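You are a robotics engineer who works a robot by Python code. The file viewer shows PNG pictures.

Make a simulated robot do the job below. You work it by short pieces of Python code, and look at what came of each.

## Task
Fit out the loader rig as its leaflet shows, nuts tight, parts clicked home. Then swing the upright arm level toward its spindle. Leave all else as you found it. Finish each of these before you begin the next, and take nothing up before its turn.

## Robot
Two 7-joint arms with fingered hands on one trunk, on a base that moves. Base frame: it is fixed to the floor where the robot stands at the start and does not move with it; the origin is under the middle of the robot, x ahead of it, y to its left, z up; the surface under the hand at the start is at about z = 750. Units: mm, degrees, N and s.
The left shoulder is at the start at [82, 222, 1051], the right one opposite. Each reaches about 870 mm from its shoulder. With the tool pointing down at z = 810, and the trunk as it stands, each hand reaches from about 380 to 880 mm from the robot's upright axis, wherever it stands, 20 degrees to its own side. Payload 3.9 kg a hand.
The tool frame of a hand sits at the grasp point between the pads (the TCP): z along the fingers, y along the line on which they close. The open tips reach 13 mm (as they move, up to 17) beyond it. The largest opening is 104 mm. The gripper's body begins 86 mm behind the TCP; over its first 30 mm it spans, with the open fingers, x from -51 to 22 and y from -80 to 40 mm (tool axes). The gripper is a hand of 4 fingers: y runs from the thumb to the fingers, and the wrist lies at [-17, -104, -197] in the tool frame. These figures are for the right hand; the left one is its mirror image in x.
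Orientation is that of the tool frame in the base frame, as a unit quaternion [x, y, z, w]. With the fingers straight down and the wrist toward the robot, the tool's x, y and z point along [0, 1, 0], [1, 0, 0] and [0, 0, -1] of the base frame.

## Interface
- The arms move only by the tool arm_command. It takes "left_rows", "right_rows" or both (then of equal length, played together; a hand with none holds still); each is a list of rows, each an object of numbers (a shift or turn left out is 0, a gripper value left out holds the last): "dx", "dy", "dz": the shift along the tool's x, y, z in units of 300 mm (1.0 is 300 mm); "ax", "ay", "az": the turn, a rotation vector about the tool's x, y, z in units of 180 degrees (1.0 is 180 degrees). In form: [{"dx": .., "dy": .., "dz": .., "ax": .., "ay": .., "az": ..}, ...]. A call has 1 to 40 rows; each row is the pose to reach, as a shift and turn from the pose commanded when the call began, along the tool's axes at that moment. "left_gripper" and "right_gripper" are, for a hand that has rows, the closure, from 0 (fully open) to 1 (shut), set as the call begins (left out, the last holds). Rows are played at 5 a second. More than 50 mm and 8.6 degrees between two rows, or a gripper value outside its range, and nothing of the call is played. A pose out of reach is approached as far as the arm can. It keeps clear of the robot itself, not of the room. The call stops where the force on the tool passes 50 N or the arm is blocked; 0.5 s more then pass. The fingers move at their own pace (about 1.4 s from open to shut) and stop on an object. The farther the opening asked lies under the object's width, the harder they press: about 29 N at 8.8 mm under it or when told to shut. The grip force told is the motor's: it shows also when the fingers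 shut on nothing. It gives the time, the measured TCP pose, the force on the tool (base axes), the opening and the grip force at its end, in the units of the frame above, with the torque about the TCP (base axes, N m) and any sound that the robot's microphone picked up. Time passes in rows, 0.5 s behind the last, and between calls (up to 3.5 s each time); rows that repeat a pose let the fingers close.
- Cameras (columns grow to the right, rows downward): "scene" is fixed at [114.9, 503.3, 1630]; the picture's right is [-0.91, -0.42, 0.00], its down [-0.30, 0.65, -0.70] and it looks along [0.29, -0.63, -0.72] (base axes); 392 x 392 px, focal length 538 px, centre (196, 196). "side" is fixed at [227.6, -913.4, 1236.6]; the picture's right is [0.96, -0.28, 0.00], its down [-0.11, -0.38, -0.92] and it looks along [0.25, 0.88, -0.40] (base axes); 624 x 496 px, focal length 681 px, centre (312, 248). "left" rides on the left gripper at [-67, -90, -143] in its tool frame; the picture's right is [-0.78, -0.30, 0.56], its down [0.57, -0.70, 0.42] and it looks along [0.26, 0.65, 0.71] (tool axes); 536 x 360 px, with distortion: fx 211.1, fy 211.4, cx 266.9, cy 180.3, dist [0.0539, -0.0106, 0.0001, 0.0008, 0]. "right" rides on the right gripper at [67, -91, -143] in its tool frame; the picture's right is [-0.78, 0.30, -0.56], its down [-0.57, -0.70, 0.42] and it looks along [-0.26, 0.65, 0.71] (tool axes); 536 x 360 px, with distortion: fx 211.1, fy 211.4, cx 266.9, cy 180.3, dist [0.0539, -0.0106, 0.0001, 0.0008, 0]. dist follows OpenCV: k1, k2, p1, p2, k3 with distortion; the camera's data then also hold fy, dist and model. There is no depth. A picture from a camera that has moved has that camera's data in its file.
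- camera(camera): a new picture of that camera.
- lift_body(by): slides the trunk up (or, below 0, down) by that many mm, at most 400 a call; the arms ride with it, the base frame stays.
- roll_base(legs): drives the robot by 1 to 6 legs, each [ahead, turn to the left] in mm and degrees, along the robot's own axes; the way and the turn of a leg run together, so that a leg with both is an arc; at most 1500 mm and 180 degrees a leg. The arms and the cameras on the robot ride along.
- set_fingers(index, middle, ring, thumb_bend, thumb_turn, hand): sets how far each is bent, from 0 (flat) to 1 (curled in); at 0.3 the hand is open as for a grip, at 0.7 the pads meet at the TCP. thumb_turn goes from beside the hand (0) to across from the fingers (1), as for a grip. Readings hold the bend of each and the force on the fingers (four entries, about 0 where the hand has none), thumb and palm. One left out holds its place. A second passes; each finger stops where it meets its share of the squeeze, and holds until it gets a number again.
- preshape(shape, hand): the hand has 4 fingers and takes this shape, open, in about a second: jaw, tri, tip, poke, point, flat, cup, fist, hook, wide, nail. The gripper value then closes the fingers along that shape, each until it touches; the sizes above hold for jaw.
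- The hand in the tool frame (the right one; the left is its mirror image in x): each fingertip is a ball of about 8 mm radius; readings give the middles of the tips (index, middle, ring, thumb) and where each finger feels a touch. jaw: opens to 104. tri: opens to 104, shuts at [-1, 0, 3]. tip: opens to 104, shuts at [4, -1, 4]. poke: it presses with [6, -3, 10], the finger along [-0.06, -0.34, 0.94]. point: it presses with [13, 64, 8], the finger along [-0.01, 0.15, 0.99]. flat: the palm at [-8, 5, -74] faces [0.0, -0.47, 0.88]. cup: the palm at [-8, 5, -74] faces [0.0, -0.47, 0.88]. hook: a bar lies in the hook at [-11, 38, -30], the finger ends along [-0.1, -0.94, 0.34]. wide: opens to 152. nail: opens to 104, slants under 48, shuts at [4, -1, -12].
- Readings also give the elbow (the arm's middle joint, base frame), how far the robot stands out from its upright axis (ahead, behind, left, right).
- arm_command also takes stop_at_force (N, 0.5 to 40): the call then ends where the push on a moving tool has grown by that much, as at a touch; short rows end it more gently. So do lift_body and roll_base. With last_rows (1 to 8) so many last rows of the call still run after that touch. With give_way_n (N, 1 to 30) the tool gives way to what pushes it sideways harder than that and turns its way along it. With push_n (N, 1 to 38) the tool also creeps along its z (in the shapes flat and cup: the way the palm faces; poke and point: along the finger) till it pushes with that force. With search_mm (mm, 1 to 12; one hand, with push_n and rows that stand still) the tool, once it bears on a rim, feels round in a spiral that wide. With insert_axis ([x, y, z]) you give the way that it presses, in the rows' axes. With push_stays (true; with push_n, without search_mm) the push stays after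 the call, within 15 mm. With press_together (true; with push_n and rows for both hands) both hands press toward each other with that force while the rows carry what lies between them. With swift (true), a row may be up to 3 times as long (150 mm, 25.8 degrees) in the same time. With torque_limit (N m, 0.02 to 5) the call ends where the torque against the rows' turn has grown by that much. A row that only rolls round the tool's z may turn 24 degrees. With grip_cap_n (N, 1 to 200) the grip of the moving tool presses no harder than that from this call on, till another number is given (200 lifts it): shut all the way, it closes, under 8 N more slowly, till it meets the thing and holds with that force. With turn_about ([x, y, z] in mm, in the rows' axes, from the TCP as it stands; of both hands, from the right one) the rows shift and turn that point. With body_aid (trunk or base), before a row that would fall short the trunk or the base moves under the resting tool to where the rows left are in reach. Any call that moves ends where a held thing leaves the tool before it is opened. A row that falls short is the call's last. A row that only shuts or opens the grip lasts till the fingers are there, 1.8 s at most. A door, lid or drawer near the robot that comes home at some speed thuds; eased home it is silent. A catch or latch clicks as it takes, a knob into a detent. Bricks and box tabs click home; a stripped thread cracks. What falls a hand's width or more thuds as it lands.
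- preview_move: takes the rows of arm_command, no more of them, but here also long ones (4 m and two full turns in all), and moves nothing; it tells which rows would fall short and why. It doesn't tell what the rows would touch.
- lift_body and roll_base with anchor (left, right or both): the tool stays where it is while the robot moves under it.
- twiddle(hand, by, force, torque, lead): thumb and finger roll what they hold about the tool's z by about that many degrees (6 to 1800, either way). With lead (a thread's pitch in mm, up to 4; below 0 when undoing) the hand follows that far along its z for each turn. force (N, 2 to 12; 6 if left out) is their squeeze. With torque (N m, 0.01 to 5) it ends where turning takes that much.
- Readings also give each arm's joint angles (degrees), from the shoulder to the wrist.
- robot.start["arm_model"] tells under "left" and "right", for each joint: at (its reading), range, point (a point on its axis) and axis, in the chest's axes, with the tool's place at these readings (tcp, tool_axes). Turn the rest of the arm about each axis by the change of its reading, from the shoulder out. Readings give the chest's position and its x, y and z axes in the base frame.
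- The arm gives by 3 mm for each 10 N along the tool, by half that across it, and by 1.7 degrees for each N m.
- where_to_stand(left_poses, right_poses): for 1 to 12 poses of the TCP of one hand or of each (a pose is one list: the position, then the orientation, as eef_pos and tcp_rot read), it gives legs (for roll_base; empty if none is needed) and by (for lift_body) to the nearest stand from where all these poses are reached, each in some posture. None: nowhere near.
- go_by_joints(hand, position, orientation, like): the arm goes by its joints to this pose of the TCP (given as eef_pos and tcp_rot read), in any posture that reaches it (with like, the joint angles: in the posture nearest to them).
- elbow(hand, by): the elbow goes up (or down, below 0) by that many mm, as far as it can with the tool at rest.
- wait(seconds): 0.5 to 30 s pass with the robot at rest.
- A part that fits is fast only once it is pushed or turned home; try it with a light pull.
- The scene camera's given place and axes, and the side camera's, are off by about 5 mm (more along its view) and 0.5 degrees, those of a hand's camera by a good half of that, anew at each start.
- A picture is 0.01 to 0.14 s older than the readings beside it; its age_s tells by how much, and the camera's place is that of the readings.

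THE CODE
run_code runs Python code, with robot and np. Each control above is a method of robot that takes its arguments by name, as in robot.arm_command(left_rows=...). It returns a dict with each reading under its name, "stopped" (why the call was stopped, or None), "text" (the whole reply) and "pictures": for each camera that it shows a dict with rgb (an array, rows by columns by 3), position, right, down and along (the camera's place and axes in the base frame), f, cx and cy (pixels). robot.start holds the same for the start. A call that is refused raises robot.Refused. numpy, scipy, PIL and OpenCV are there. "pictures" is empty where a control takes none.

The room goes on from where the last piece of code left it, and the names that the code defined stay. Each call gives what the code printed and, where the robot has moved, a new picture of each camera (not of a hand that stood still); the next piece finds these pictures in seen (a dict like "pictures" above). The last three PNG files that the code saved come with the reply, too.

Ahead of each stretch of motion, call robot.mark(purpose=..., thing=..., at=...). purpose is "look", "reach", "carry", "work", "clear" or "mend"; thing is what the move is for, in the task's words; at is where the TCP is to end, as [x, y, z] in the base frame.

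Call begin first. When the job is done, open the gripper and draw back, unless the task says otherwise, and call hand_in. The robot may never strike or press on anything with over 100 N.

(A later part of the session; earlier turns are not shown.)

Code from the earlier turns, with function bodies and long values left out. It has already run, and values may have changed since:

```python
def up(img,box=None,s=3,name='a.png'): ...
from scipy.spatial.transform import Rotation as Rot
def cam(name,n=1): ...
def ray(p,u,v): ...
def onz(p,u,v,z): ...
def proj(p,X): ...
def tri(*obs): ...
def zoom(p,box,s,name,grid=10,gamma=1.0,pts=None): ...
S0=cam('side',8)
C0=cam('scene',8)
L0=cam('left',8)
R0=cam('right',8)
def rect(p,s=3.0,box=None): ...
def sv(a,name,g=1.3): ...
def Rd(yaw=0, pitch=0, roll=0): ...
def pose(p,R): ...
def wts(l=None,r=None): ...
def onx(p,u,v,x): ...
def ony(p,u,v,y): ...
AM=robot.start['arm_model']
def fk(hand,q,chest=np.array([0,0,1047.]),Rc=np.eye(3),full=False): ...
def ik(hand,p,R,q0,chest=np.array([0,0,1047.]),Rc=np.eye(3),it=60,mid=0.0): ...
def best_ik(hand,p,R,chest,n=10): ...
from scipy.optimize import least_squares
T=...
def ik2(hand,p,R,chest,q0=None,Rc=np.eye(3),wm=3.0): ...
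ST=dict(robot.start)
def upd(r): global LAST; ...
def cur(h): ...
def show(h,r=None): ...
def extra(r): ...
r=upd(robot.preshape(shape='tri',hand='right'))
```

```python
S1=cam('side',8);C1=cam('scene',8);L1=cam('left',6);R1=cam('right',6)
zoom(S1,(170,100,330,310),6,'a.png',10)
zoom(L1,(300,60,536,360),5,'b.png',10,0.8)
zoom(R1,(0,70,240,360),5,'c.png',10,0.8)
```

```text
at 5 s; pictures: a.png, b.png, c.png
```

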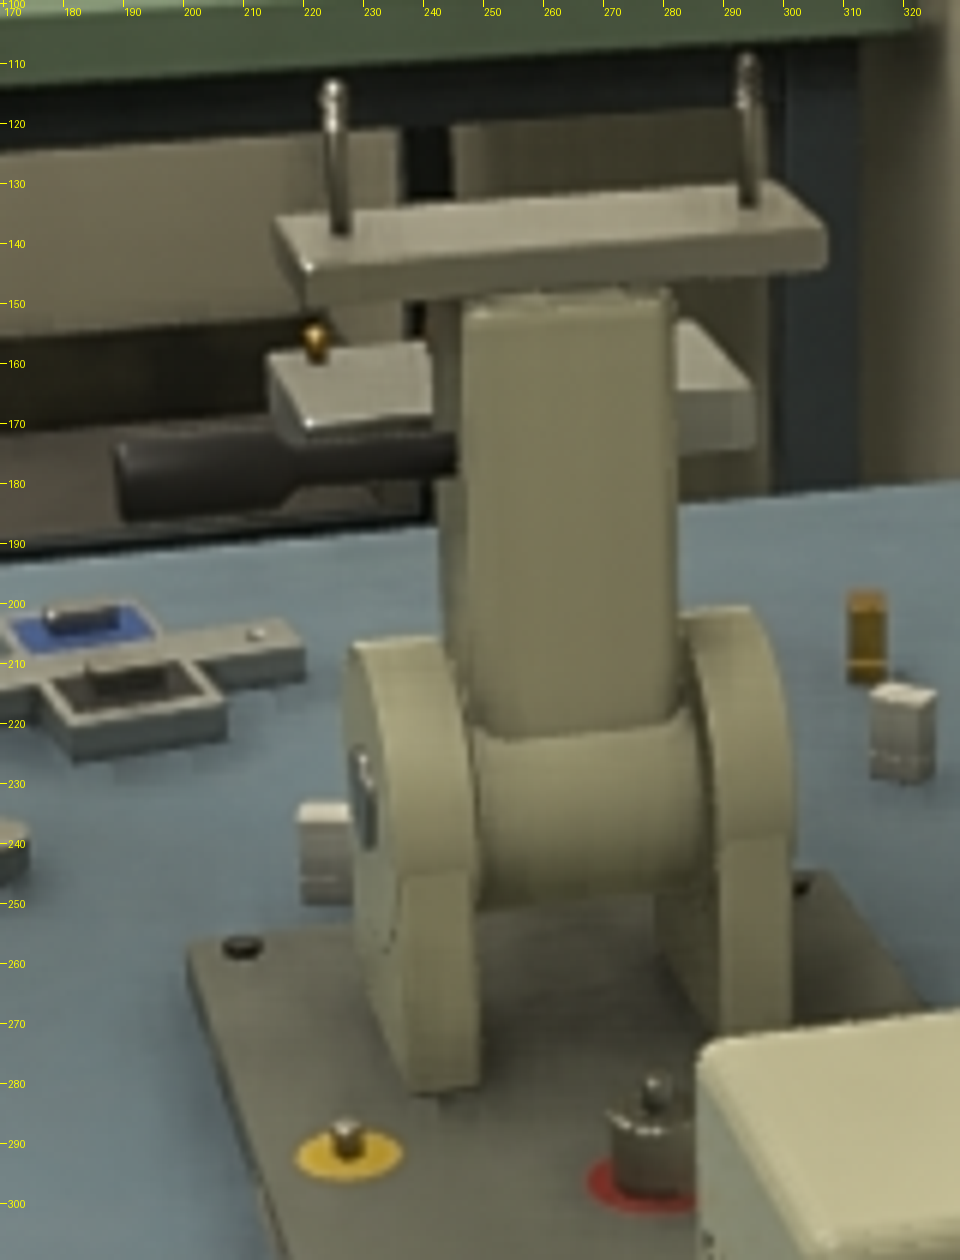

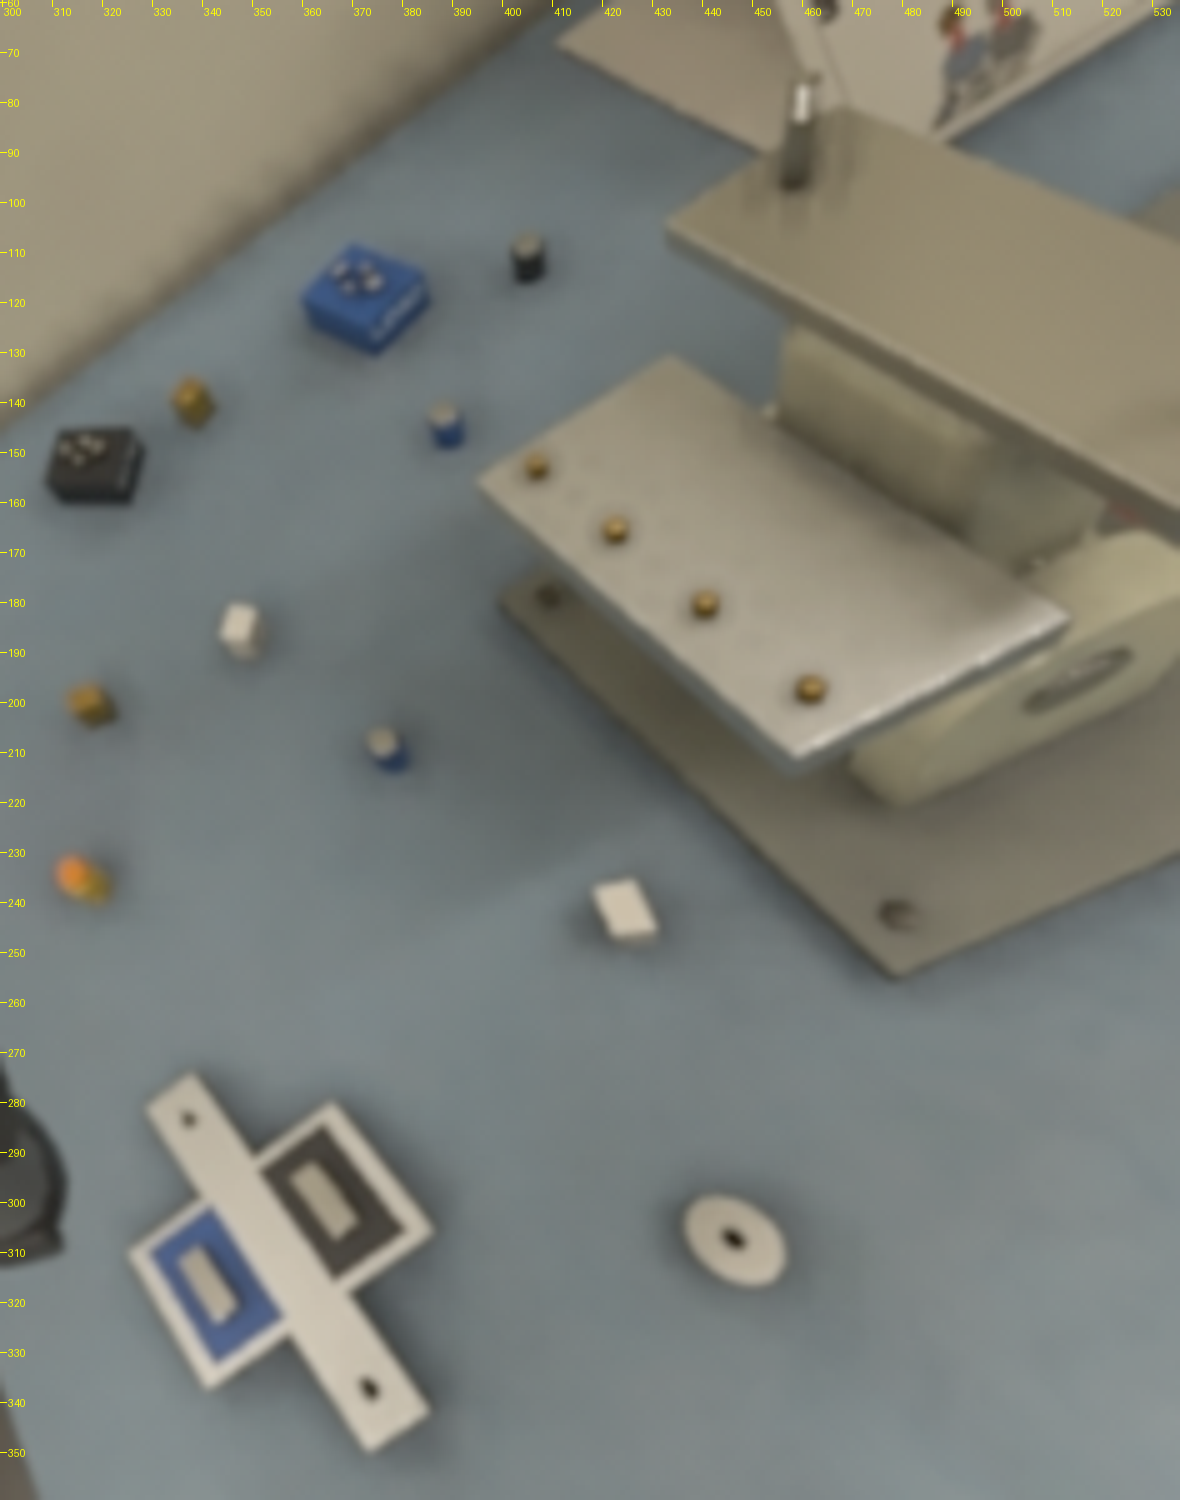

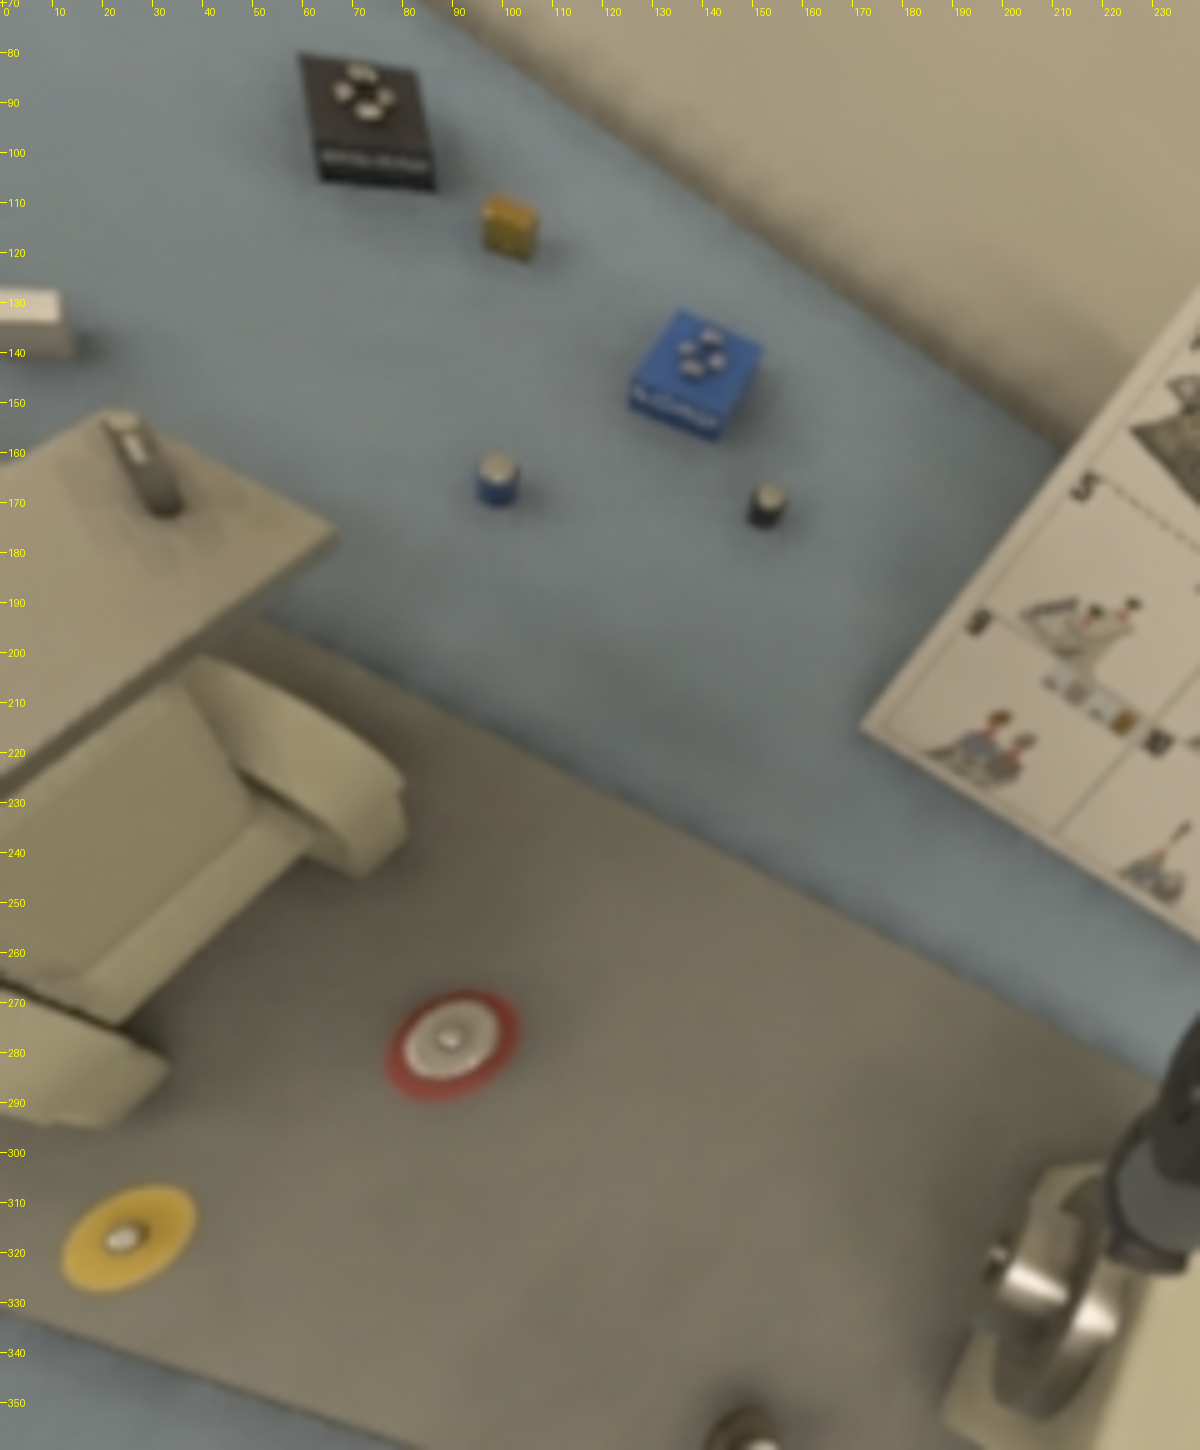

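```python
PICS={}
def addpic(n,p,kind): p['kind']=kind;p['name']=n;PICS[n]=p;return p
for n,p,k in [('S',S1,'side'),('C',C0,'scene'),('L0',L0,'left'),('L1',L1,'left'),('R0',R0,'right'),('R1',R1,'right')]: addpic(n,p,k)
for p in (S0,): p['kind']='side'
C1['kind']='scene'
OBS=dict(
ydisc=dict(S=(227.4,291.7),C=(191,300.6),R1=(25.3,317)),
rdisc=dict(S=(279,296.5),R1=(90,278.6)),
rstud=dict(S=(278.7,279.5),R1=(89.5,277.3)),
red=dict(S=(140.5,313.3),C=(265,307)),
green1=dict(S=(140,282.5),C=(238.3,363.3)),
green2=dict(S=(304,473),C=(261.3,166.2)),
shaft=dict(S=(253.2,320.3),C=(231.7,210)),
bNL=dict(S=(209.7,256.7),C=(162.6,360.7),L1=(479,242)),
bNR=dict(S=(273,431),C=(258.8,184.3)),
bFL=dict(S=(302,246.8),L0=(450,201.5),L1=(409,178.7)),
white1=dict(S=(224,234.7),C=(124,383.3),L0=(482,295.2),L1=(424.5,241.2)),
white2=dict(S=(320,214.8),C=(12,361),L0=(364.5,204.5),L1=(347.3,184.2)),
blkN=dict(S=(151,357),C=(284,256.5)),
blkF=dict(S=(414.5,258),L0=(437.5,108.5),R0=(126.5,187),L1=(405,108.7),R1=(153.6,168.8)),
blue1=dict(S=(364,242),L0=(417,152),R0=(48,182),L1=(388.3,142.6),R1=(99.3,162.8)),
blue2=dict(L0=(405.5,239.5),L1=(376,207.8)),
lamp=dict(L0=(322,268.5),L1=(313.5,233.7)),
LOAD=dict(S=(420.7,236),L0=(392.5,117),R0=(109,150),L1=(371,114.8),R1=(140,140.2)),
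UNLOAD=dict(S=(392.5,202.5),L0=(322.5,158.5),R0=(16.5,82.5),L1=(315.7,149),R1=(72.5,88)),
xhF=dict(S=(212,205),L0=(355.5,341.3),L1=(337.2,283.2)),
xhN=dict(S=(160.5,213),L1=(373.5,337.2)),
nut1=dict(S=(167,238.3),L1=(446.4,307.2)),
p1=dict(C=(134.5,306),L1=(461.7,197),S=(222,155.7)),
p2=dict(C=(116,298),L1=(440.6,180.2)),
p3=dict(L0=(501.5,197.5),L1=(422.5,165.3)),
p4=dict(L0=(470,175.3),L1=(407,152.6)),
sNt=dict(S=(225,113.3),C=(158.8,233)),sNb=dict(S=(226,138),C=(159.8,248.3)),
sFt=dict(S=(294,109),C=(98,211),L1=(460.5,76),R1=(23.7,153.3)),sFb=dict(S=(294.3,133.3),L1=(458.2,95.5),R1=(32.7,170)),
leafBL=dict(S=(398.5,301),R0=(149,246),R1=(171.3,214.5)),
tFR=dict(S=(307,137),R1=(67,175)),tFL=dict(S=(298.5,129.5),L1=(432.5,104.5)),tNR=dict(S=(220.7,143.7),C=(174.5,240.8)),tNL=dict(S=(215,135.7),C=(160.8,262.5)),
dNL=dict(S=(214,158.3),C=(137,318),L1=(459,210.5)),dNR=dict(S=(221,170),C=(157,284.5),L1=(513,183)),dFL=dict(S=(284,152.7),L0=(447.5,178),L1=(395,155.7)),dFR=dict(S=(295,164.3),L0=(512,142.3),L1=(433.7,130.3)),
)
SAME=[(2,['bNL','bNR','bFL']),(2,['white1','white2']),(2,['blkN','blkF','blue1','blue2']),(2,['LOAD','UNLOAD']),(2,['green1','green2']),(2,['p1','p2','p3','p4']),(2,['ydisc','rdisc']),(2,['xhF','xhN']),(2,['sNt','sFt']),(2,['sNb','sFb']),(2,['tFR','tFL','tNR','tNL']),(2,['dNL','dNR','dFL','dFR']),(0,['sNt','sNb']),(1,['sNt','sNb']),(0,['sFt','sFb']),(1,['sFt','sFb']),(0,['rdisc','rstud']),(1,['rdisc','rstud'])]
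KINDS=['scene','side','left','right']
CAL={k:np.zeros(6) for k in KINDS};PCAL={};PTS={}
def applycal(p,c,c2=None):
    q=dict(p);M=np.array([p['right'],p['down'],p['along']],float).T
    U,_,Vt=np.linalg.svd(M);M=U@Vt
    if c2 is not None:c=c+c2
    q['position']=np.array(p['position'],float)+M@c[:3]
    M=M@Rot.from_rotvec(np.radians(c[3:])).as_matrix()
    q['right'],q['down'],q['along']=M.T
    return q
def K(p): return applycal(p,CAL[p['kind']],PCAL.get(p.get('name')))
FIX={}   # name -> (xyz, sigma)
def BA(verbose=True):
    names=[n for n in OBS if len(OBS[n])>=2 or n in FIX];hp=[n for n,p in PICS.items() if p['kind'] in('left','right') and any(n in OBS[m] for m in names)]
    for n in names:
        if n not in PTS: PTS[n]=np.array(FIX[n][0],float) if n in FIX else tri(*[(K(PICS[k]),*uv) for k,uv in OBS[n].items()])[0]
    x0=np.r_[np.concatenate([CAL[k] for k in KINDS]),np.concatenate([PCAL.get(n,np.zeros(6)) for n in hp]),np.concatenate([PTS[n] for n in names])]
    byp={k:[(i,OBS[n][k]) for i,n in enumerate(names) if k in OBS[n]] for k in PICS};byp={k:(np.array([a for a,b in v]),np.array([b for a,b in v],float)) for k,v in byp.items() if v}
    ix={n:i for i,n in enumerate(names)}
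    def un(x):
        return {k:x[6*i:6*i+6] for i,k in enumerate(KINDS)},{n:x[24+6*i:30+6*i] for i,n in enumerate(hp)},x[24+6*len(hp):].reshape(-1,3)
    def f(x,det=False):
        c,pc,X=un(x);r=[];d={}
        for k,(ii,uv) in byp.items():
            q=applycal(PICS[k],c[PICS[k]['kind']],pc.get(k));e=(np.atleast_2d(proj(q,X[ii]))-uv);r.append(e.ravel()/0.4);d[k]=(ii,e)
        if det:return d
        for k in KINDS: r.append(c[k]/(np.array([4,4,7,.4,.4,.4]) if k in('scene','side') else np.array([2,2,3.5,.25,.25,.25])))
        for n in hp: r.append(pc[n]/np.array([.6,.6,.6,.06,.06,.06]))
        for ax,g in SAME:
            g=[ix[n] for n in g if n in ix]
            if len(g)>1: v=X[g,ax];r.append((v-v.mean())/0.3)
        for n,(xyz,s) in FIX.items():
            if n in ix: r.append((X[ix[n]]-xyz)/np.array(s))
        return np.concatenate(r)
    s=least_squares(f,x0,loss='soft_l1',f_scale=2.0,max_nfev=25)
    c,pc,X=un(s.x);CAL.update(c);PCAL.update(pc)
    for n,i in ix.items():PTS[n]=X[i]
    if verbose:
        for k in KINDS:print(k,CAL[k].round(2))
        for k,(ii,e) in f(s.x,True).items():
            print(k,'rms',np.sqrt((e**2).mean()).round(2),[(names[i],ee.round(1).tolist()) for i,ee in zip(ii,e) if np.abs(ee).max()>1])
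    return s
s=BA()
for n,X in PTS.items():print(n,X.round(1))
cov=np.linalg.inv(s.jac.T@s.jac);sd=np.sqrt(np.diag(cov));print(sd[:24].reshape(4,6).round(2),sd[48:51])
```

```text
scene [-0.83  1.85  9.17 -0.37 -0.02 -0.2 ]
side [ 0.12 -1.65 -4.88 -0.18 -0.01 -0.09]
left [ 0.01  1.86 -3.25  0.04  0.03  0.26]
right [ 1.06 -0.97  3.26 -0.18 -0.08 -0.03]
S rms 0.21 []
C rms 0.18 []
L0 rms 0.17 []
L1 rms 0.2 []
R0 rms 0.18 []
R1 rms 0.13 []
ydisc [3.586e+02 6.000e-01 7.637e+02]
rdisc [430.1 -34.3 763.6]
rstud [430.  -34.3 791.6]
red [228.3 -41.3 769.4]
green1 [232.9  77.2 760.2]
green2 [ 367.3 -402.9  760.3]
shaft [ 360.2 -193.4  820.9]
bNL [350.9 130.6 766.2]
bNR [ 350.6 -338.5  766.2]
bFL [510.5 130.5 766. ]
white1 [386.2 196.4 776.3]
white2 [576.9 242.6 776.3]
blkN [ 234.3 -164.6  772.6]
blkF [672.7  18.2 772.7]
blue1 [615.9 103.8 772.7]
blue2 [487.8 225.  772.7]
lamp [508.1 381.8 781.5]
LOAD [712.8  83.2 782.9]
UNLOAD [730.6 253.7 782.9]
xhF [391.8 390.5 762.5]
xhN [288.3 375.4 762.4]
nut1 [289.  239.5 762.9]
p1 [382.3 143.7 935. ]
p2 [414.1 143.8 935. ]
p3 [446.5 143.7 935. ]
p4 [478.1 143.9 935. ]
sNt [ 378.3   65.8 1020.3]
sNb [378.3  65.7 984.1]
sFt [ 482.    66.4 1020.1]
sFb [482.4  66.1 984.2]
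leafBL [604.2 -80.2 753.8]
tFR [495.5  42.6 982.8]
tFL [495.1  89.7 982.8]
tNR [366.   42.  982.6]
tNL [365.3  87.7 982.8]
dNL [371.3 156.2 927.9]
dNR [372.1  92.8 927.7]
dFL [489.  157.3 927.9]
dFR [489.7  92.2 927.6]
[[2.48 2.36 3.54 0.14 0.14 0.14]
 [2.76 2.89 4.38 0.12 0.13 0.1 ]
 [1.63 1.72 2.31 0.12 0.15 0.16]
 [1.7  1.52 2.34 0.13 0.15 0.15]] [2.03799154 1.85673764 3.11078991]
at 5 s; pictures: none, as the robot has not moved
```

```python
np.set_printoptions(suppress=True,linewidth=160)
S=K(S1);C=K(C0)
print('handle end',tri((S,189.5,180),(C,199,277)),'pivot',tri((C,164.8,303.6),(S,230,232.5)),'spindle',onx(C,206,175.5,430.3))
print('headstock',tri((C,233,152),(S,286.5,273.5)),tri((C,248,129.5),(S,304,306)),tri((C,210,118),(S,386,296)),tri((C,194,140),(S,359,264)))
print('bracket',onz(S,237.5,281.5,763.6),onz(S,249,280.5,763.6),onz(C,153.5,341.5,763.6),onz(C,146,339,763.6))
print('collet',onz(C,259.3,120.3,751.6),'nut2',onz(C,282.3,140,763))
BOX=dict(plate=((335,-355,740),(526,146,764)),brN=((377,30,760),(397,102,868)),brF=((463,30,760),(484,102,868)),arm=((397,40,805),(463,94,975)),
 top=((365,42,973),(496,90,984)),studN=((375,62,984),(382,70,1021)),studF=((479,62,984),(486,70,1021)),side=((371,92,914),(490,158,936)),handle=((318,55,915),(400,78,940)),
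 head=((385,-343,760),(476,-257,915)),flange=((398,-258,825),(463,-243,893)),nose=((411,-243,840),(450,-222,880)),shaft=((350,-203,760),(371,-183,822)),ped=((419,-46,760),(441,-23,792)),table=((185,-700,700),(800,480,751.6)))
def cap(a,b,r,n=5): return [(np.array(a)+(np.array(b,float)-a)*t,r) for t in np.linspace(0,1,n)]
def handpts(h,shape,w):
    g=w/2+8
    s=[]
    def fing(x0,x1): return cap((x0,22,-85),(x0,28+.45*g,-42),11)+cap((x0,28+.45*g,-42),(x1,g,4),9)
    def curl(x0): return cap((x0,22,-85),(x0,31,-38),11)+cap((x0,31,-38),(x0,8,-22),10,3)+cap((x0,8,-22),(x0,-5,-46),9,3)
    s+=fing(13,7)
    s+=fing(-12,-11) if shape in('tri','jaw') else curl(-12)
    s+=fing(-38,-32) if shape=='jaw' else curl(-38)
    s+=cap((0,-g,2),(0,-22-.55*g,-45),10)+cap((0,-22-.55*g,-45),(3,-45,-105),18)
    for x in(0,-30): s+=cap((x,12,-95),(x,-70,-165),22)
    s+=cap((-17,-75,-165),(-17,-104,-197),42,3)
    s+=[(np.array((67,-91,-143.)),20),(np.array((60,-100,-160.)),22)]
    P=np.array([a for a,b in s],float);r=np.array([b for a,b in s],float)
    if h=='left':P[:,0]*=-1
    return P,r
def leafd(X):
    n=np.array([-0.866,0.0,0.5]);o=np.array([604,-80,753.8]);up=np.array([0.5,0,0.866])
    a=np.clip((X-o)@up,0,300);y=np.clip(X[:,1],-505,-78)
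    Q=o+a[:,None]*up;Q[:,1]=y
    return np.linalg.norm(X-Q,axis=1)
def clear(h,p,R,shape='tip',w=30,skip=(),q=None,top=3):
    P,r=handpts(h,shape,w);X=R.apply(P)+p
    if q is not None:
        pts=fk(h,q,np.array(ST['chest position']),np.array(ST['chest axes']).T,True)[2]
        c=cap(pts[3],pts[5],55,8)+cap(pts[1],pts[3],65,5);X=np.vstack([X,[a for a,b in c]]);r=np.r_[r,[b for a,b in c]];P=np.vstack([P,np.full((len(c),3),999)])
    out=[]
    for n,(lo,hi) in BOX.items():
        if n in skip:continue
        d=np.linalg.norm(np.maximum(0,np.maximum(np.array(lo)-X,X-np.array(hi))),axis=1)-r;i=d.argmin();out.append((round(float(d[i]),1),n,P[i].round().astype(int).tolist()))
    d=leafd(X)-r;out.append((round(float(d.min()),1),'leaf',P[d.argmin()].round().astype(int).tolist()))
    return sorted(out)[:top]
for yaw,pit,rol in [(0,0,0),(0,0,15),(0,0,25),(-10,0,25),(10,0,25),(0,0,35),(-20,0,25)]:
    print(yaw,pit,rol,clear('left',np.array([358.6,4,783]),Rd(yaw,pit,rol),'tip',30,skip=('plate','table')))
for yaw in(0,15,30,45): print(yaw,clear('right',np.array([430,-34,800]),Rd(yaw),'tri',45,skip=('ped',)))
```

```text
handle end (array([319.3,  52.3, 928.6]), [0.3, 0.3]) pivot (array([376.9,  65.4, 833.4]), [0.1, 0.1]) spindle [ 430.3 -222.2  863.1]
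headstock (array([ 388.3, -259. ,  912.2]), [0.9, 0.9]) (array([ 386.7, -336.8,  912.5]), [0.8, 0.8]) (array([ 473.9, -338.7,  912.2]), [0.7, 0.7]) (array([ 473.3, -258.4,  912.8]), [1.0, 1.0])
bracket [379.50486844  31.66767067 763.6       ] [397.47000248  30.18788724 763.6       ] [382.34912219 104.15180337 763.6       ] [396.59164787 105.47436301 763.6       ]
collet [ 435.86137083 -574.35631159  751.6       ] nut2 [ 353.44425041 -511.42137775  763.        ]
0 0 0 [(-11.0, 'brN', [38, 22, -85]), (-3.6, 'arm', [38, 31, -38]), (-0.9, 'handle', [30, -29, -130])]
0 0 15 [(-11.0, 'brN', [38, 31, -38]), (0.8, 'arm', [38, 31, -38]), (23.2, 'ped', [-12, 35, -30])]
0 0 25 [(-5.8, 'brN', [38, 20, -30]), (8.1, 'arm', [38, 31, -38]), (20.6, 'ped', [-12, 35, -30])]
-10 0 25 [(-3.3, 'brN', [38, 8, -22]), (12.7, 'arm', [38, 31, -38]), (24.4, 'ped', [-12, 35, -30])]
10 0 25 [(-8.5, 'brN', [38, 31, -38]), (5.7, 'arm', [38, 31, -38]), (18.7, 'ped', [-13, 38, -42])]
0 0 35 [(2.1, 'brN', [38, 20, -30]), (16.7, 'arm', [38, 31, -38]), (17.4, 'ped', [-13, 38, -42])]
-20 0 25 [(-4.4, 'brN', [38, 8, -22]), (15.6, 'arm', [38, 20, -30]), (28.6, 'ped', [-10, 31, -19])]
0 [(2.2, 'handle', [67, -91, -143]), (18.6, 'top', [60, -100, -160]), (23.0, 'plate', [7, 30, 4])]
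15 [(23.0, 'plate', [7, 30, 4]), (27.9, 'handle', [67, -91, -143]), (29.6, 'brF', [13, 42, -42])]
30 [(21.1, 'brF', [13, 42, -42]), (23.0, 'plate', [7, 30, 4]), (30.9, 'arm', [13, 42, -42])]
45 [(17.3, 'brF', [13, 42, -42]), (23.0, 'plate', [7, 30, 4]), (24.3, 'arm', [13, 42, -42])]
at 5 s; pictures: none, as the robot has not moved
```

```python
from scipy.spatial.transform import Slerp
from scipy.ndimage import uniform_filter1d
CMD={h:cur(h) for h in('left','right')}
def plan(h,wps,n=None,sm=1.6,start=None):
    p0,R0_=start or CMD[h];ps=[np.array(p0,float)];Rs=[R0_];ts=[0.]
    for w in wps:
        p=np.array(w[0],float);R=w[1] if len(w)>1 and w[1] is not None else Rs[-1];v=w[2] if len(w)>2 else 44
        dt=max(np.linalg.norm(p-ps[-1])/v,np.degrees((R*Rs[-1].inv()).magnitude())/7.6,0.05)
        ps.append(p);Rs.append(R);ts.append(ts[-1]+dt)
    ts=np.array(ts);T=ts[-1];k=20
    tt=np.arange(-sm,T+sm+1e-9,1/k);tc=np.clip(tt,0,T)
    Pp=np.stack([np.interp(tc,ts,np.array(ps)[:,i]) for i in range(3)],1)
    Q=Slerp(ts,Rot.concatenate(Rs))(tc).as_quat()
    for i in range(1,len(Q)):
        if Q[i]@Q[i-1]<0:Q[i]*=-1
    wn=max(1,int(sm*k))|1
    Pp=uniform_filter1d(Pp,wn,axis=0,mode='nearest');Q=uniform_filter1d(Q,wn,axis=0,mode='nearest')
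    N=int(np.ceil(T+sm));N=max(N,n or 0)
    tq=np.linspace(-sm/2,T+sm/2,N+1)[1:]
    out=[(np.array([np.interp(t,tt,Pp[:,i]) for i in range(3)]),Rot.from_quat([np.interp(t,tt,Q[:,i]) for i in range(4)])) for t in tq]
    out[-1]=(ps[-1],Rs[-1]);return out
def torows(h,path,start=None):
    p0,R0_=start or CMD[h];rows=[]
    for p,R in path:
        d=R0_.inv().apply(p-p0)/300;a=(R0_.inv()*R).as_rotvec()/np.pi
        rows.append(dict(dx=float(d[0]),dy=float(d[1]),dz=float(d[2]),ax=float(a[0]),ay=float(a[1]),az=float(a[2])))
    return rows
def check(h,wps,w=30,skip=(),pv=True,shape=None):
    path=plan(h,wps);q=np.array(ST[h+'_joint angles']);worst={};ch=np.array(ST['chest position']);mm=99
    for i,(p,R) in enumerate(path):
        q,e,m=ik2(h,p,R,ch,q,Rc=np.array(ST['chest axes']).T);mm=min(mm,m)
        for d,n,P_ in clear(h,p,R,shape or ST[h+'_shape'],w,skip,q):
            if n not in worst or d<worst[n][0]:worst[n]=(d,i,P_)
    print(h,len(path),'rows; q end',q.round(),'err',round(e,1),'min margin',round(mm),sorted([(v[0],n,v[1],v[2]) for n,v in worst.items()])[:4])
    if pv: print(robot.preview_move(**{h+'_rows':torows(h,path)[:40]})['text'])
def go(left=None,right=None,lg=None,rg=None,hold=0,sm=1.6,quiet=False,**kw):
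    W={h:w for h,w in(('left',left),('right',right)) if w is not None}
    N=max(len(plan(h,w,sm=sm)) for h,w in W.items())
    paths={h:plan(h,w,N,sm=sm) for h,w in W.items()}
    for h in paths: paths[h]+= [paths[h][-1]]*hold
    N+=hold
    for i0 in range(0,N,40):
        a={h+'_rows':torows(h,pa[i0:i0+40]) for h,pa in paths.items()}
        if lg is not None and 'left' in W:a['left_gripper']=lg
        if rg is not None and 'right' in W:a['right_gripper']=rg
        r=upd(robot.arm_command(**a,**kw))
        for h,pa in paths.items():
            tp,tR=pa[i0:i0+40][-1];p,R=cur(h);e=p-tp;ea=np.degrees((R*tR.inv()).as_rotvec())
            if r['stopped'] or 'push_n' in kw or 'give_way_n' in kw or np.linalg.norm(e)>4: CMD[h]=(p,R)
            else: CMD[h]=(tp+0.4*e,Rot.from_rotvec(np.radians(ea)*0.4)*tR)
            if not quiet: show(h);print('   err',e.round(1),ea.round(2),'q',ST[h+'_joint angles'])
        extra(r)
        if r['stopped']:break
    return r
def tips(h):
    p,R=cur(h);return R.apply(np.array(ST[h+'_fingertips']))+p
Rl=Rd(-10,0,38)
wl=[((490,372,880),Rl),((505,378,835),Rl,25)]
check('left',wl)
for yaw,rol in[(-10,38),(0,40),(-10,45)]:
    R=Rd(yaw,0,rol);p=np.array([358.6,0.6,781])-R.apply([-4,0,4]);q,e,m=ik2('left',p,R,ST['chest position']);print(q.round(),e,m,clear('left',p,R,'tip',30,('plate','table'),q))
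```

```text
left 11 rows; q end [-66. 147.  29. 108.  28. -42.  81.] err 9.4 min margin 0 [(66.9, 'table', 10, [-7, 23, 4]), (69.4, 'side', 8, [-60, -100, -160]), (133.3, 'arm', 7, [-60, -100, -160]), (137.2, 'top', 6, [-60, -100, -160])]
every row is in reach
left fingertips at the last pose, as now bent (base frame): [[559.0, 362.0, 826.0], [496.0, 360.0, 879.0], [495.0, 371.0, 896.0], [445.0, 390.0, 835.0]]
[ 105.   17. -119.  115.   58.  -88.  106.] 0.013443222303572464 27.27555159490572 [(5.9, 'brN', [38, 8, -22]), (23.9, 'ped', [-13, 38, -42]), (25.2, 'arm', [38, 20, -30])]
[ 110.   10. -120.  109.   72.  -88.  110.] 0.012526981314042616 27.383291586084212 [(7.4, 'brN', [38, 8, -22]), (17.8, 'ped', [-13, 38, -42]), (24.0, 'arm', [38, 31, -38])]
[ 110.    9. -122.  111.   65.  -88.  105.] 0.01469950709169604 25.471485601356406 [(11.4, 'brN', [38, 8, -22]), (22.1, 'ped', [-13, 38, -42]), (31.2, 'arm', [38, 8, -22])]
at 5 s; pictures: scene, side
```

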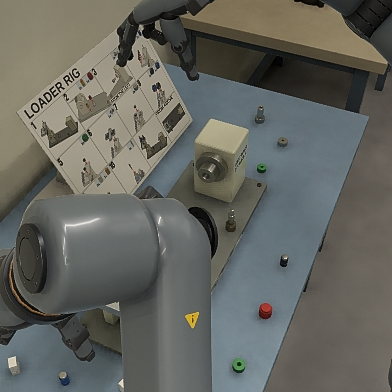

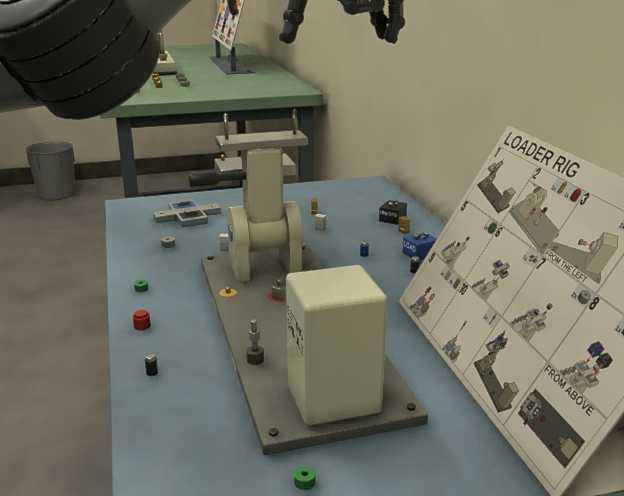

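```python
def ik2(hand,p,R,chest,q0=None,Rc=np.eye(3),wm=1.5,wc=0.0):
    rg=np.array(AM[hand]['range']);mid=rg.mean(1);hw=(rg[:,1]-rg[:,0])/2;Rm=R.as_matrix();p=np.array(p,float);chest=np.array(chest,float)
    q=np.clip(np.array(AM[hand]['at'] if q0 is None else q0,float),rg[:,0]+.1,rg[:,1]-.1);qi=q.copy()
    if q0 is not None and wc==0: wc=0.03
    def f(q):
        t,Rt=fk(hand,q,chest,Rc)
        return np.r_[t-p,200*Rot.from_matrix(Rt@Rm.T).as_rotvec(),wm*((q-mid)/hw)**3,wc*(q-qi)]
    def jac(q):
        t,Rt,pts,axs=fk(hand,q,chest,Rc,True)
        return np.vstack([np.radians(1)*np.cross(axs,t-pts).T,np.radians(1)*200*axs.T,np.diag(wm*3*((q-mid)/hw)**2/hw),wc*np.eye(7)])
    s=least_squares(f,q,jac,bounds=(rg[:,0],rg[:,1]),max_nfev=40)
    q=s.x
    return q,np.linalg.norm(s.fun[:6]),np.minimum(q-rg[:,0],rg[:,1]-q).min()
Rl=Rd(-10,0,40)
wl=[((490,368,880),Rl),((505,376,825),Rl,25)]
check('left',wl,pv=False)
robot.mark(purpose='reach',thing='yellow lamp (step 2)',at=[508,379,772])
go(left=wl,lg=0.62)
print(ST['left_fingertips'],tips('left').round(1))
L2=addpic('L2',cam('left',4),'left')
zoom(L2,(180,100,480,360),4,'a.png',10,0.8,pts=proj(K(L2),[PTS['lamp'],PTS['lamp']*[1,1,0]+[0,0,751.6],*tips('left')]))
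```

```text
left 11 rows; q end [ 30.  70. -51. 110.  13. -70.  37.] err 0.0 min margin 13 [(56.8, 'table', 10, [-7, 23, 4]), (62.9, 'side', 8, [-60, -100, -160]), (126.9, 'arm', 7, [-60, -100, -160]), (127.5, 'top', 6, [-60, -100, -160])]
left p [504.2 375.9 826.1] z [ 0.11   0.637 -0.763] y [ 0.985 -0.172 -0.002] F [-0.1, -0.6, 0.2] M [0.01, -0.03, -0.02] w 37.7 gf 0.1 stopped None
   err [-0.8 -0.1  1.1] [0.27 0.04 0.1 ] q [24.4, 64.6, -43.0, 109.6, 10.2, -71.8, 31.8]
  > left joints allow a turn about the tool's z of: [220.0, -170.0]
[[-8.6, 26.0, 4.6], [11.0, -2.9, -45.3], [29.9, -7.6, -53.9], [-0.4, -28.3, 2.7]] [[529.2 367.9 817. ]
 [497.8 355.8 867.8]
 [494.7 365.4 886.6]
 [476.6 382.2 823.8]]
at 8 s; pictures: scene, left, side, a.png
```

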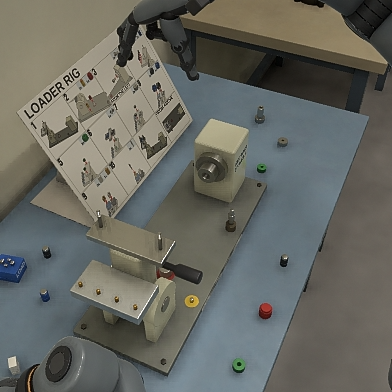

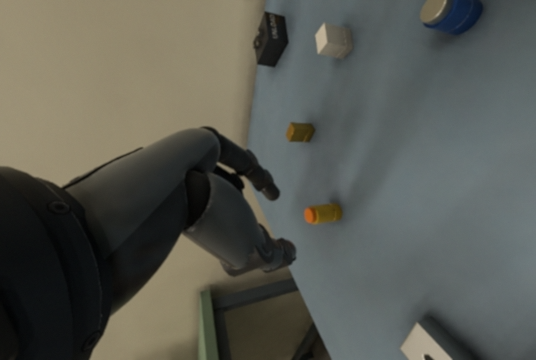

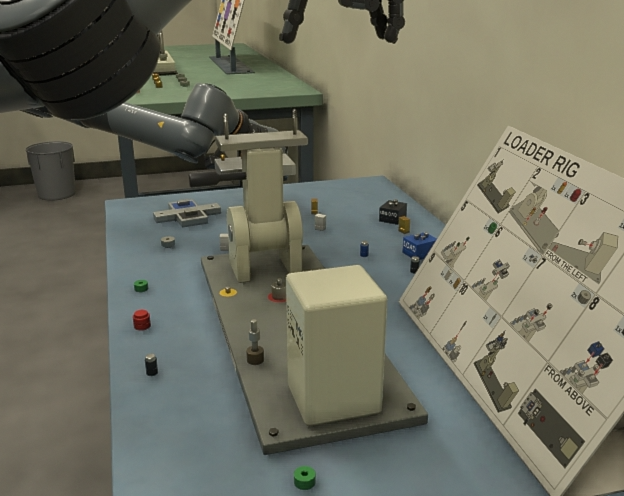

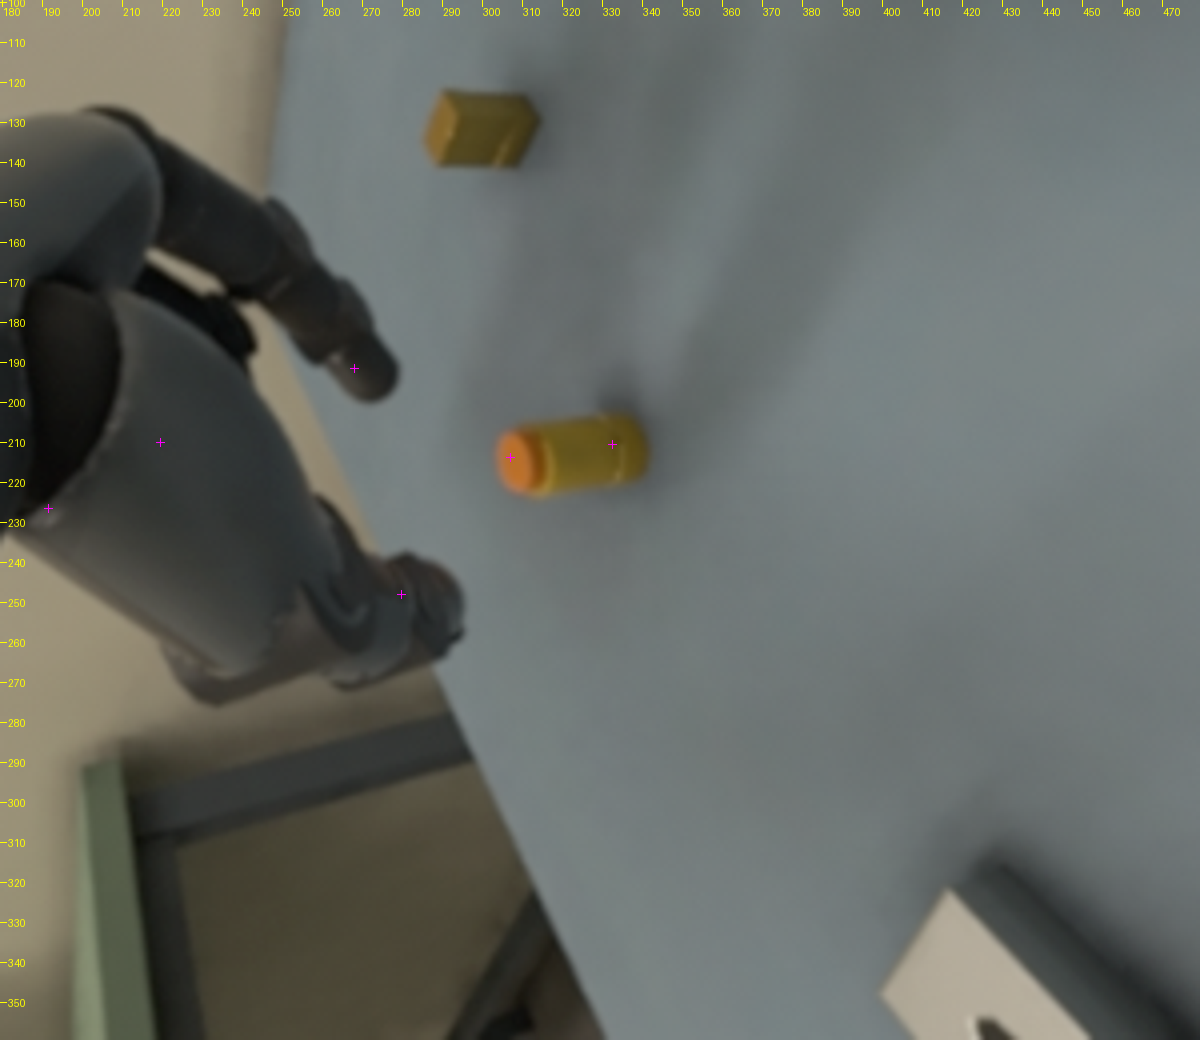

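```python
C2=cam('scene',8);C2['kind']='scene'
zoom(C2,(0,200,180,392),7,'a.png',10)
zoom(L2,(240,0,500,110),5,'b.png',10,0.8)
zoom(L2,(250,110,450,360),5,'c.png',10,0.8)
```

```text
at 8 s; pictures: a.png, b.png, c.png
```

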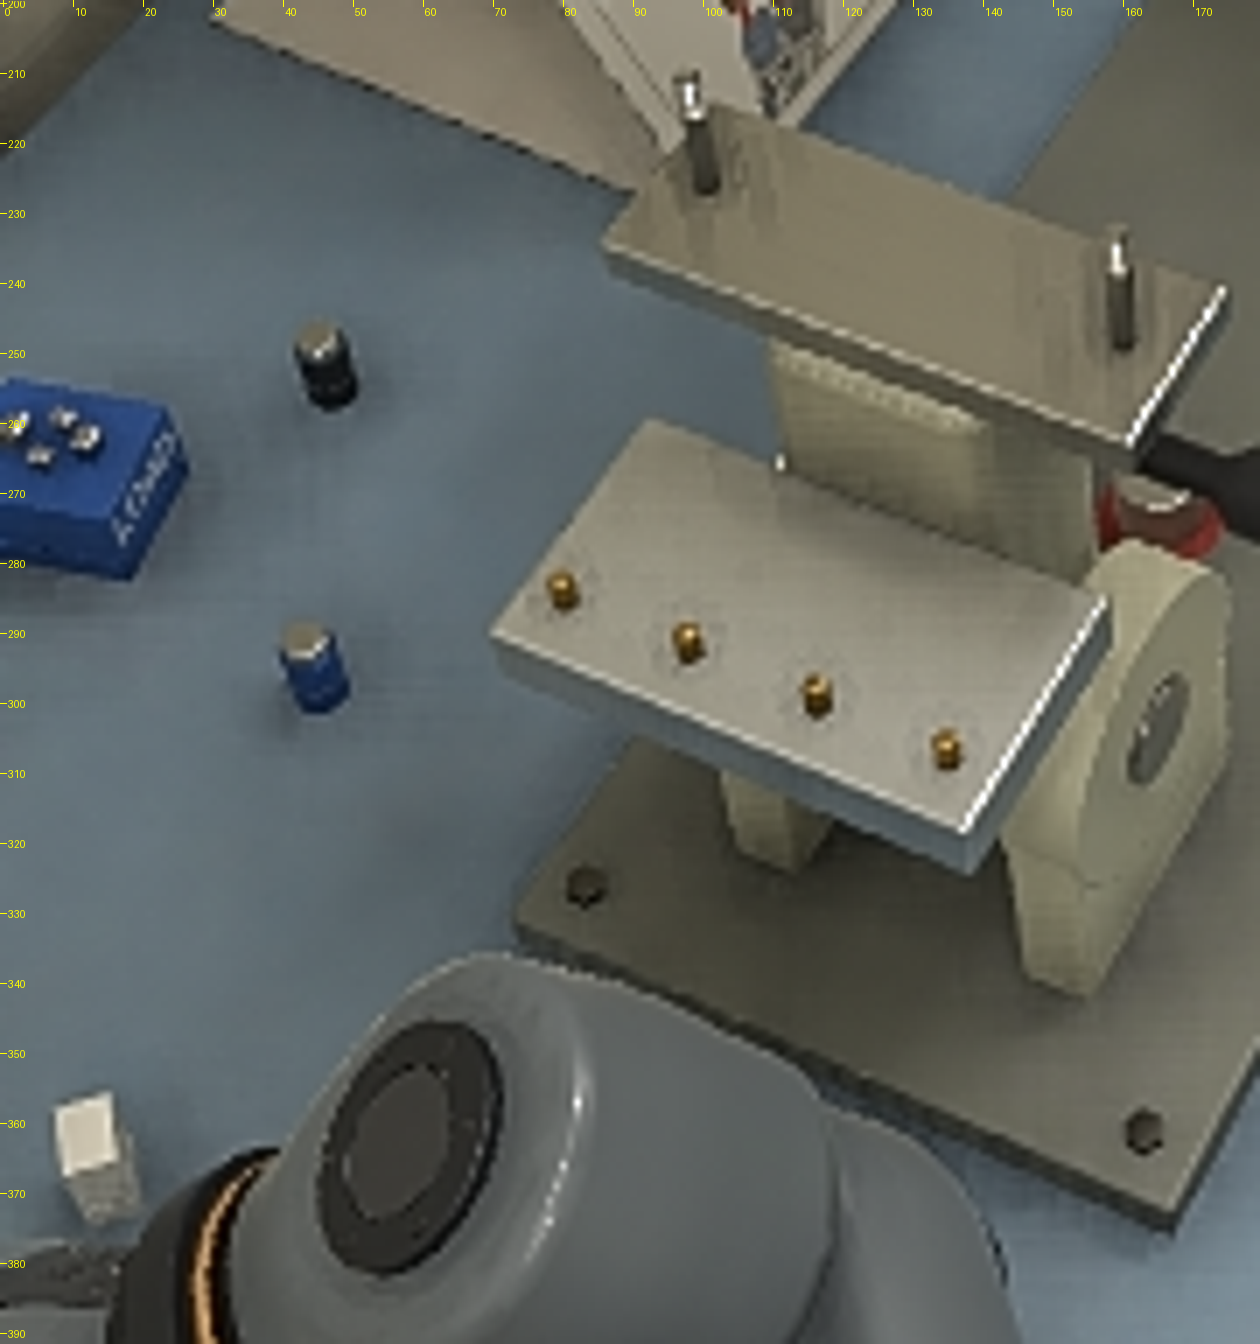

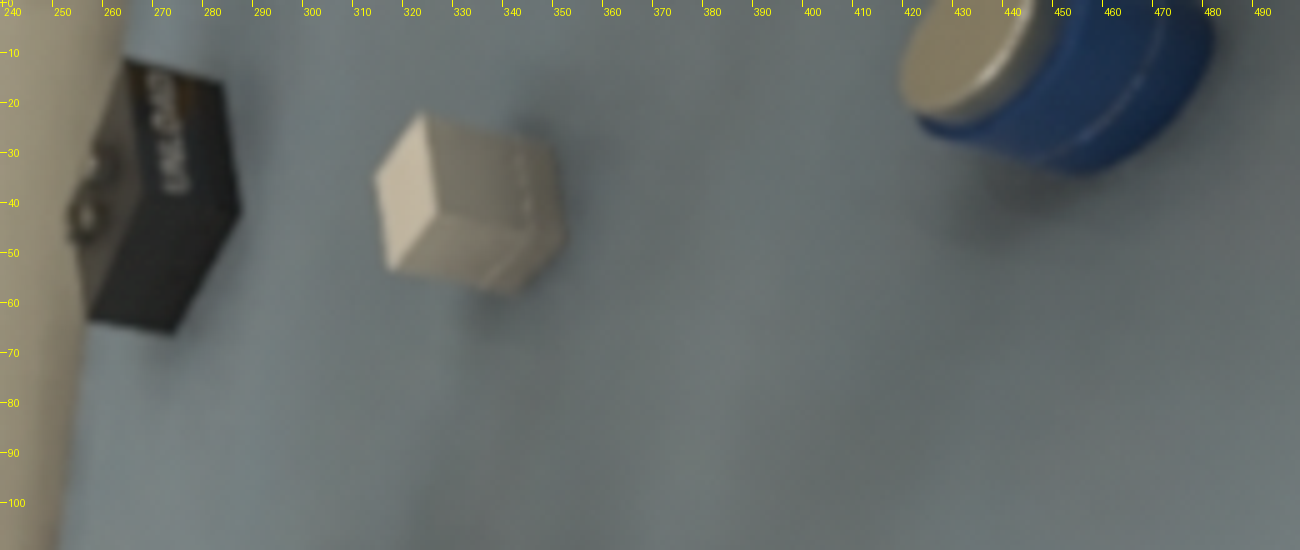

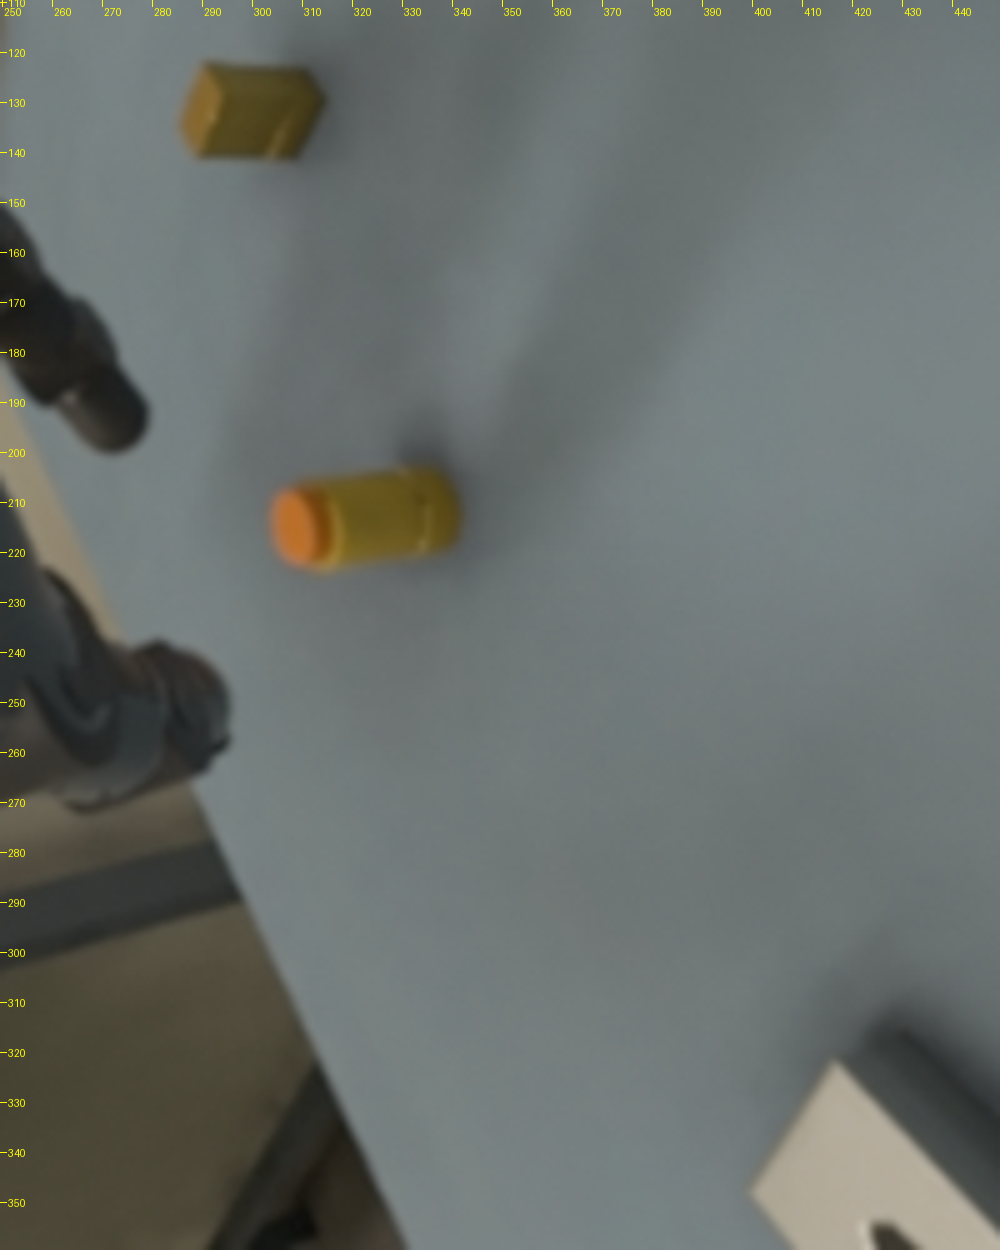

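```python
def ob(pic,**kw):
    for n,uv in kw.items(): OBS.setdefault(n,{})[pic]=uv
ob('C',blkF=(45,248),blue1=(43,290.8),LOAD=(6.3,261.7),p3=(97.7,290.3),p4=(79.7,283),bFL=(83,325.7),sFb=(100.2,225.7),tFL=(85.3,233.8),tFR=(101.8,214),dFL=(69.5,289.7),dFR=(92.3,259.3),white2=(11.7,361))
ob('L2',lamp=(308,214.7),white2=(320.6,37.8),blue2=(432.6,5.5),brass2=(290,131.7),xc1=(416.5,321.3),xc2=(399.5,348))
ob('L1',brass2=(316.5,199.3),xc1=(338,274),xc2=(328.5,281),brass1=(337,137.5))
ob('L0',brass2=(324.5,222.3),xc1=(356,327),xc2=(343.3,336.3),brass1=(349.3,144.7))
ob('S',brass2=(313.8,199),brass1=(403.5,217))
ob('R1',brass1=(101.7,111.7));ob('R0',brass1=(57,113))
SAME+=[(2,['xhF','xc1','xc2']),(2,['brass1','brass2'])]
s=BA()
for n in('lamp','white2','blue2','brass2','brass1','xc1','xc2','ydisc','rdisc','red','p1','sNt'):print(n,PTS[n].round(1))
k=K(L2);print(proj(k,tips('left')))
o,d=ray(k,332.5,211);print('lamp base',onz(k,333.5,211.3,751.6),'dia',18*np.dot(PTS['lamp']-k['position']-[0,0,12],k['along'])/211)
```

```text
scene [-1.    2.11  8.3  -0.41 -0.04 -0.21]
side [ 0.51 -2.46 -6.05 -0.24 -0.02 -0.1 ]
left [-0.23  2.06 -3.78  0.02 -0.13  0.3 ]
right [ 0.97 -1.17  3.45 -0.12 -0.13 -0.01]
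S rms 0.23 []
C rms 0.19 []
L0 rms 0.21 []
L1 rms 0.19 []
R0 rms 0.19 []
R1 rms 0.13 []
L2 rms 0.12 []
lamp [508.6 384.  780.5]
white2 [577.7 244.1 775.3]
blue2 [488.9 226.4 772. ]
brass2 [590.2 332.8 775.7]
brass1 [725.5 187.  776. ]
xc1 [407.7 380.7 761.1]
xc2 [403.6 408.7 761.1]
ydisc [358.9   1.4 762.9]
rdisc [430.5 -33.5 762.7]
red [228.2 -40.6 768.5]
p1 [382.4 144.5 934.5]
sNt [ 378.5   66.6 1020. ]
[[268.99614534 191.27387668]
 [220.93515885 209.73934019]
 [193.16538692 226.1458175 ]
 [280.76903189 247.74351101]]
lamp base [507.42979706 382.57972343 751.6       ] dia 17.947536243631372
at 8 s; pictures: none, as the robot has not moved
```

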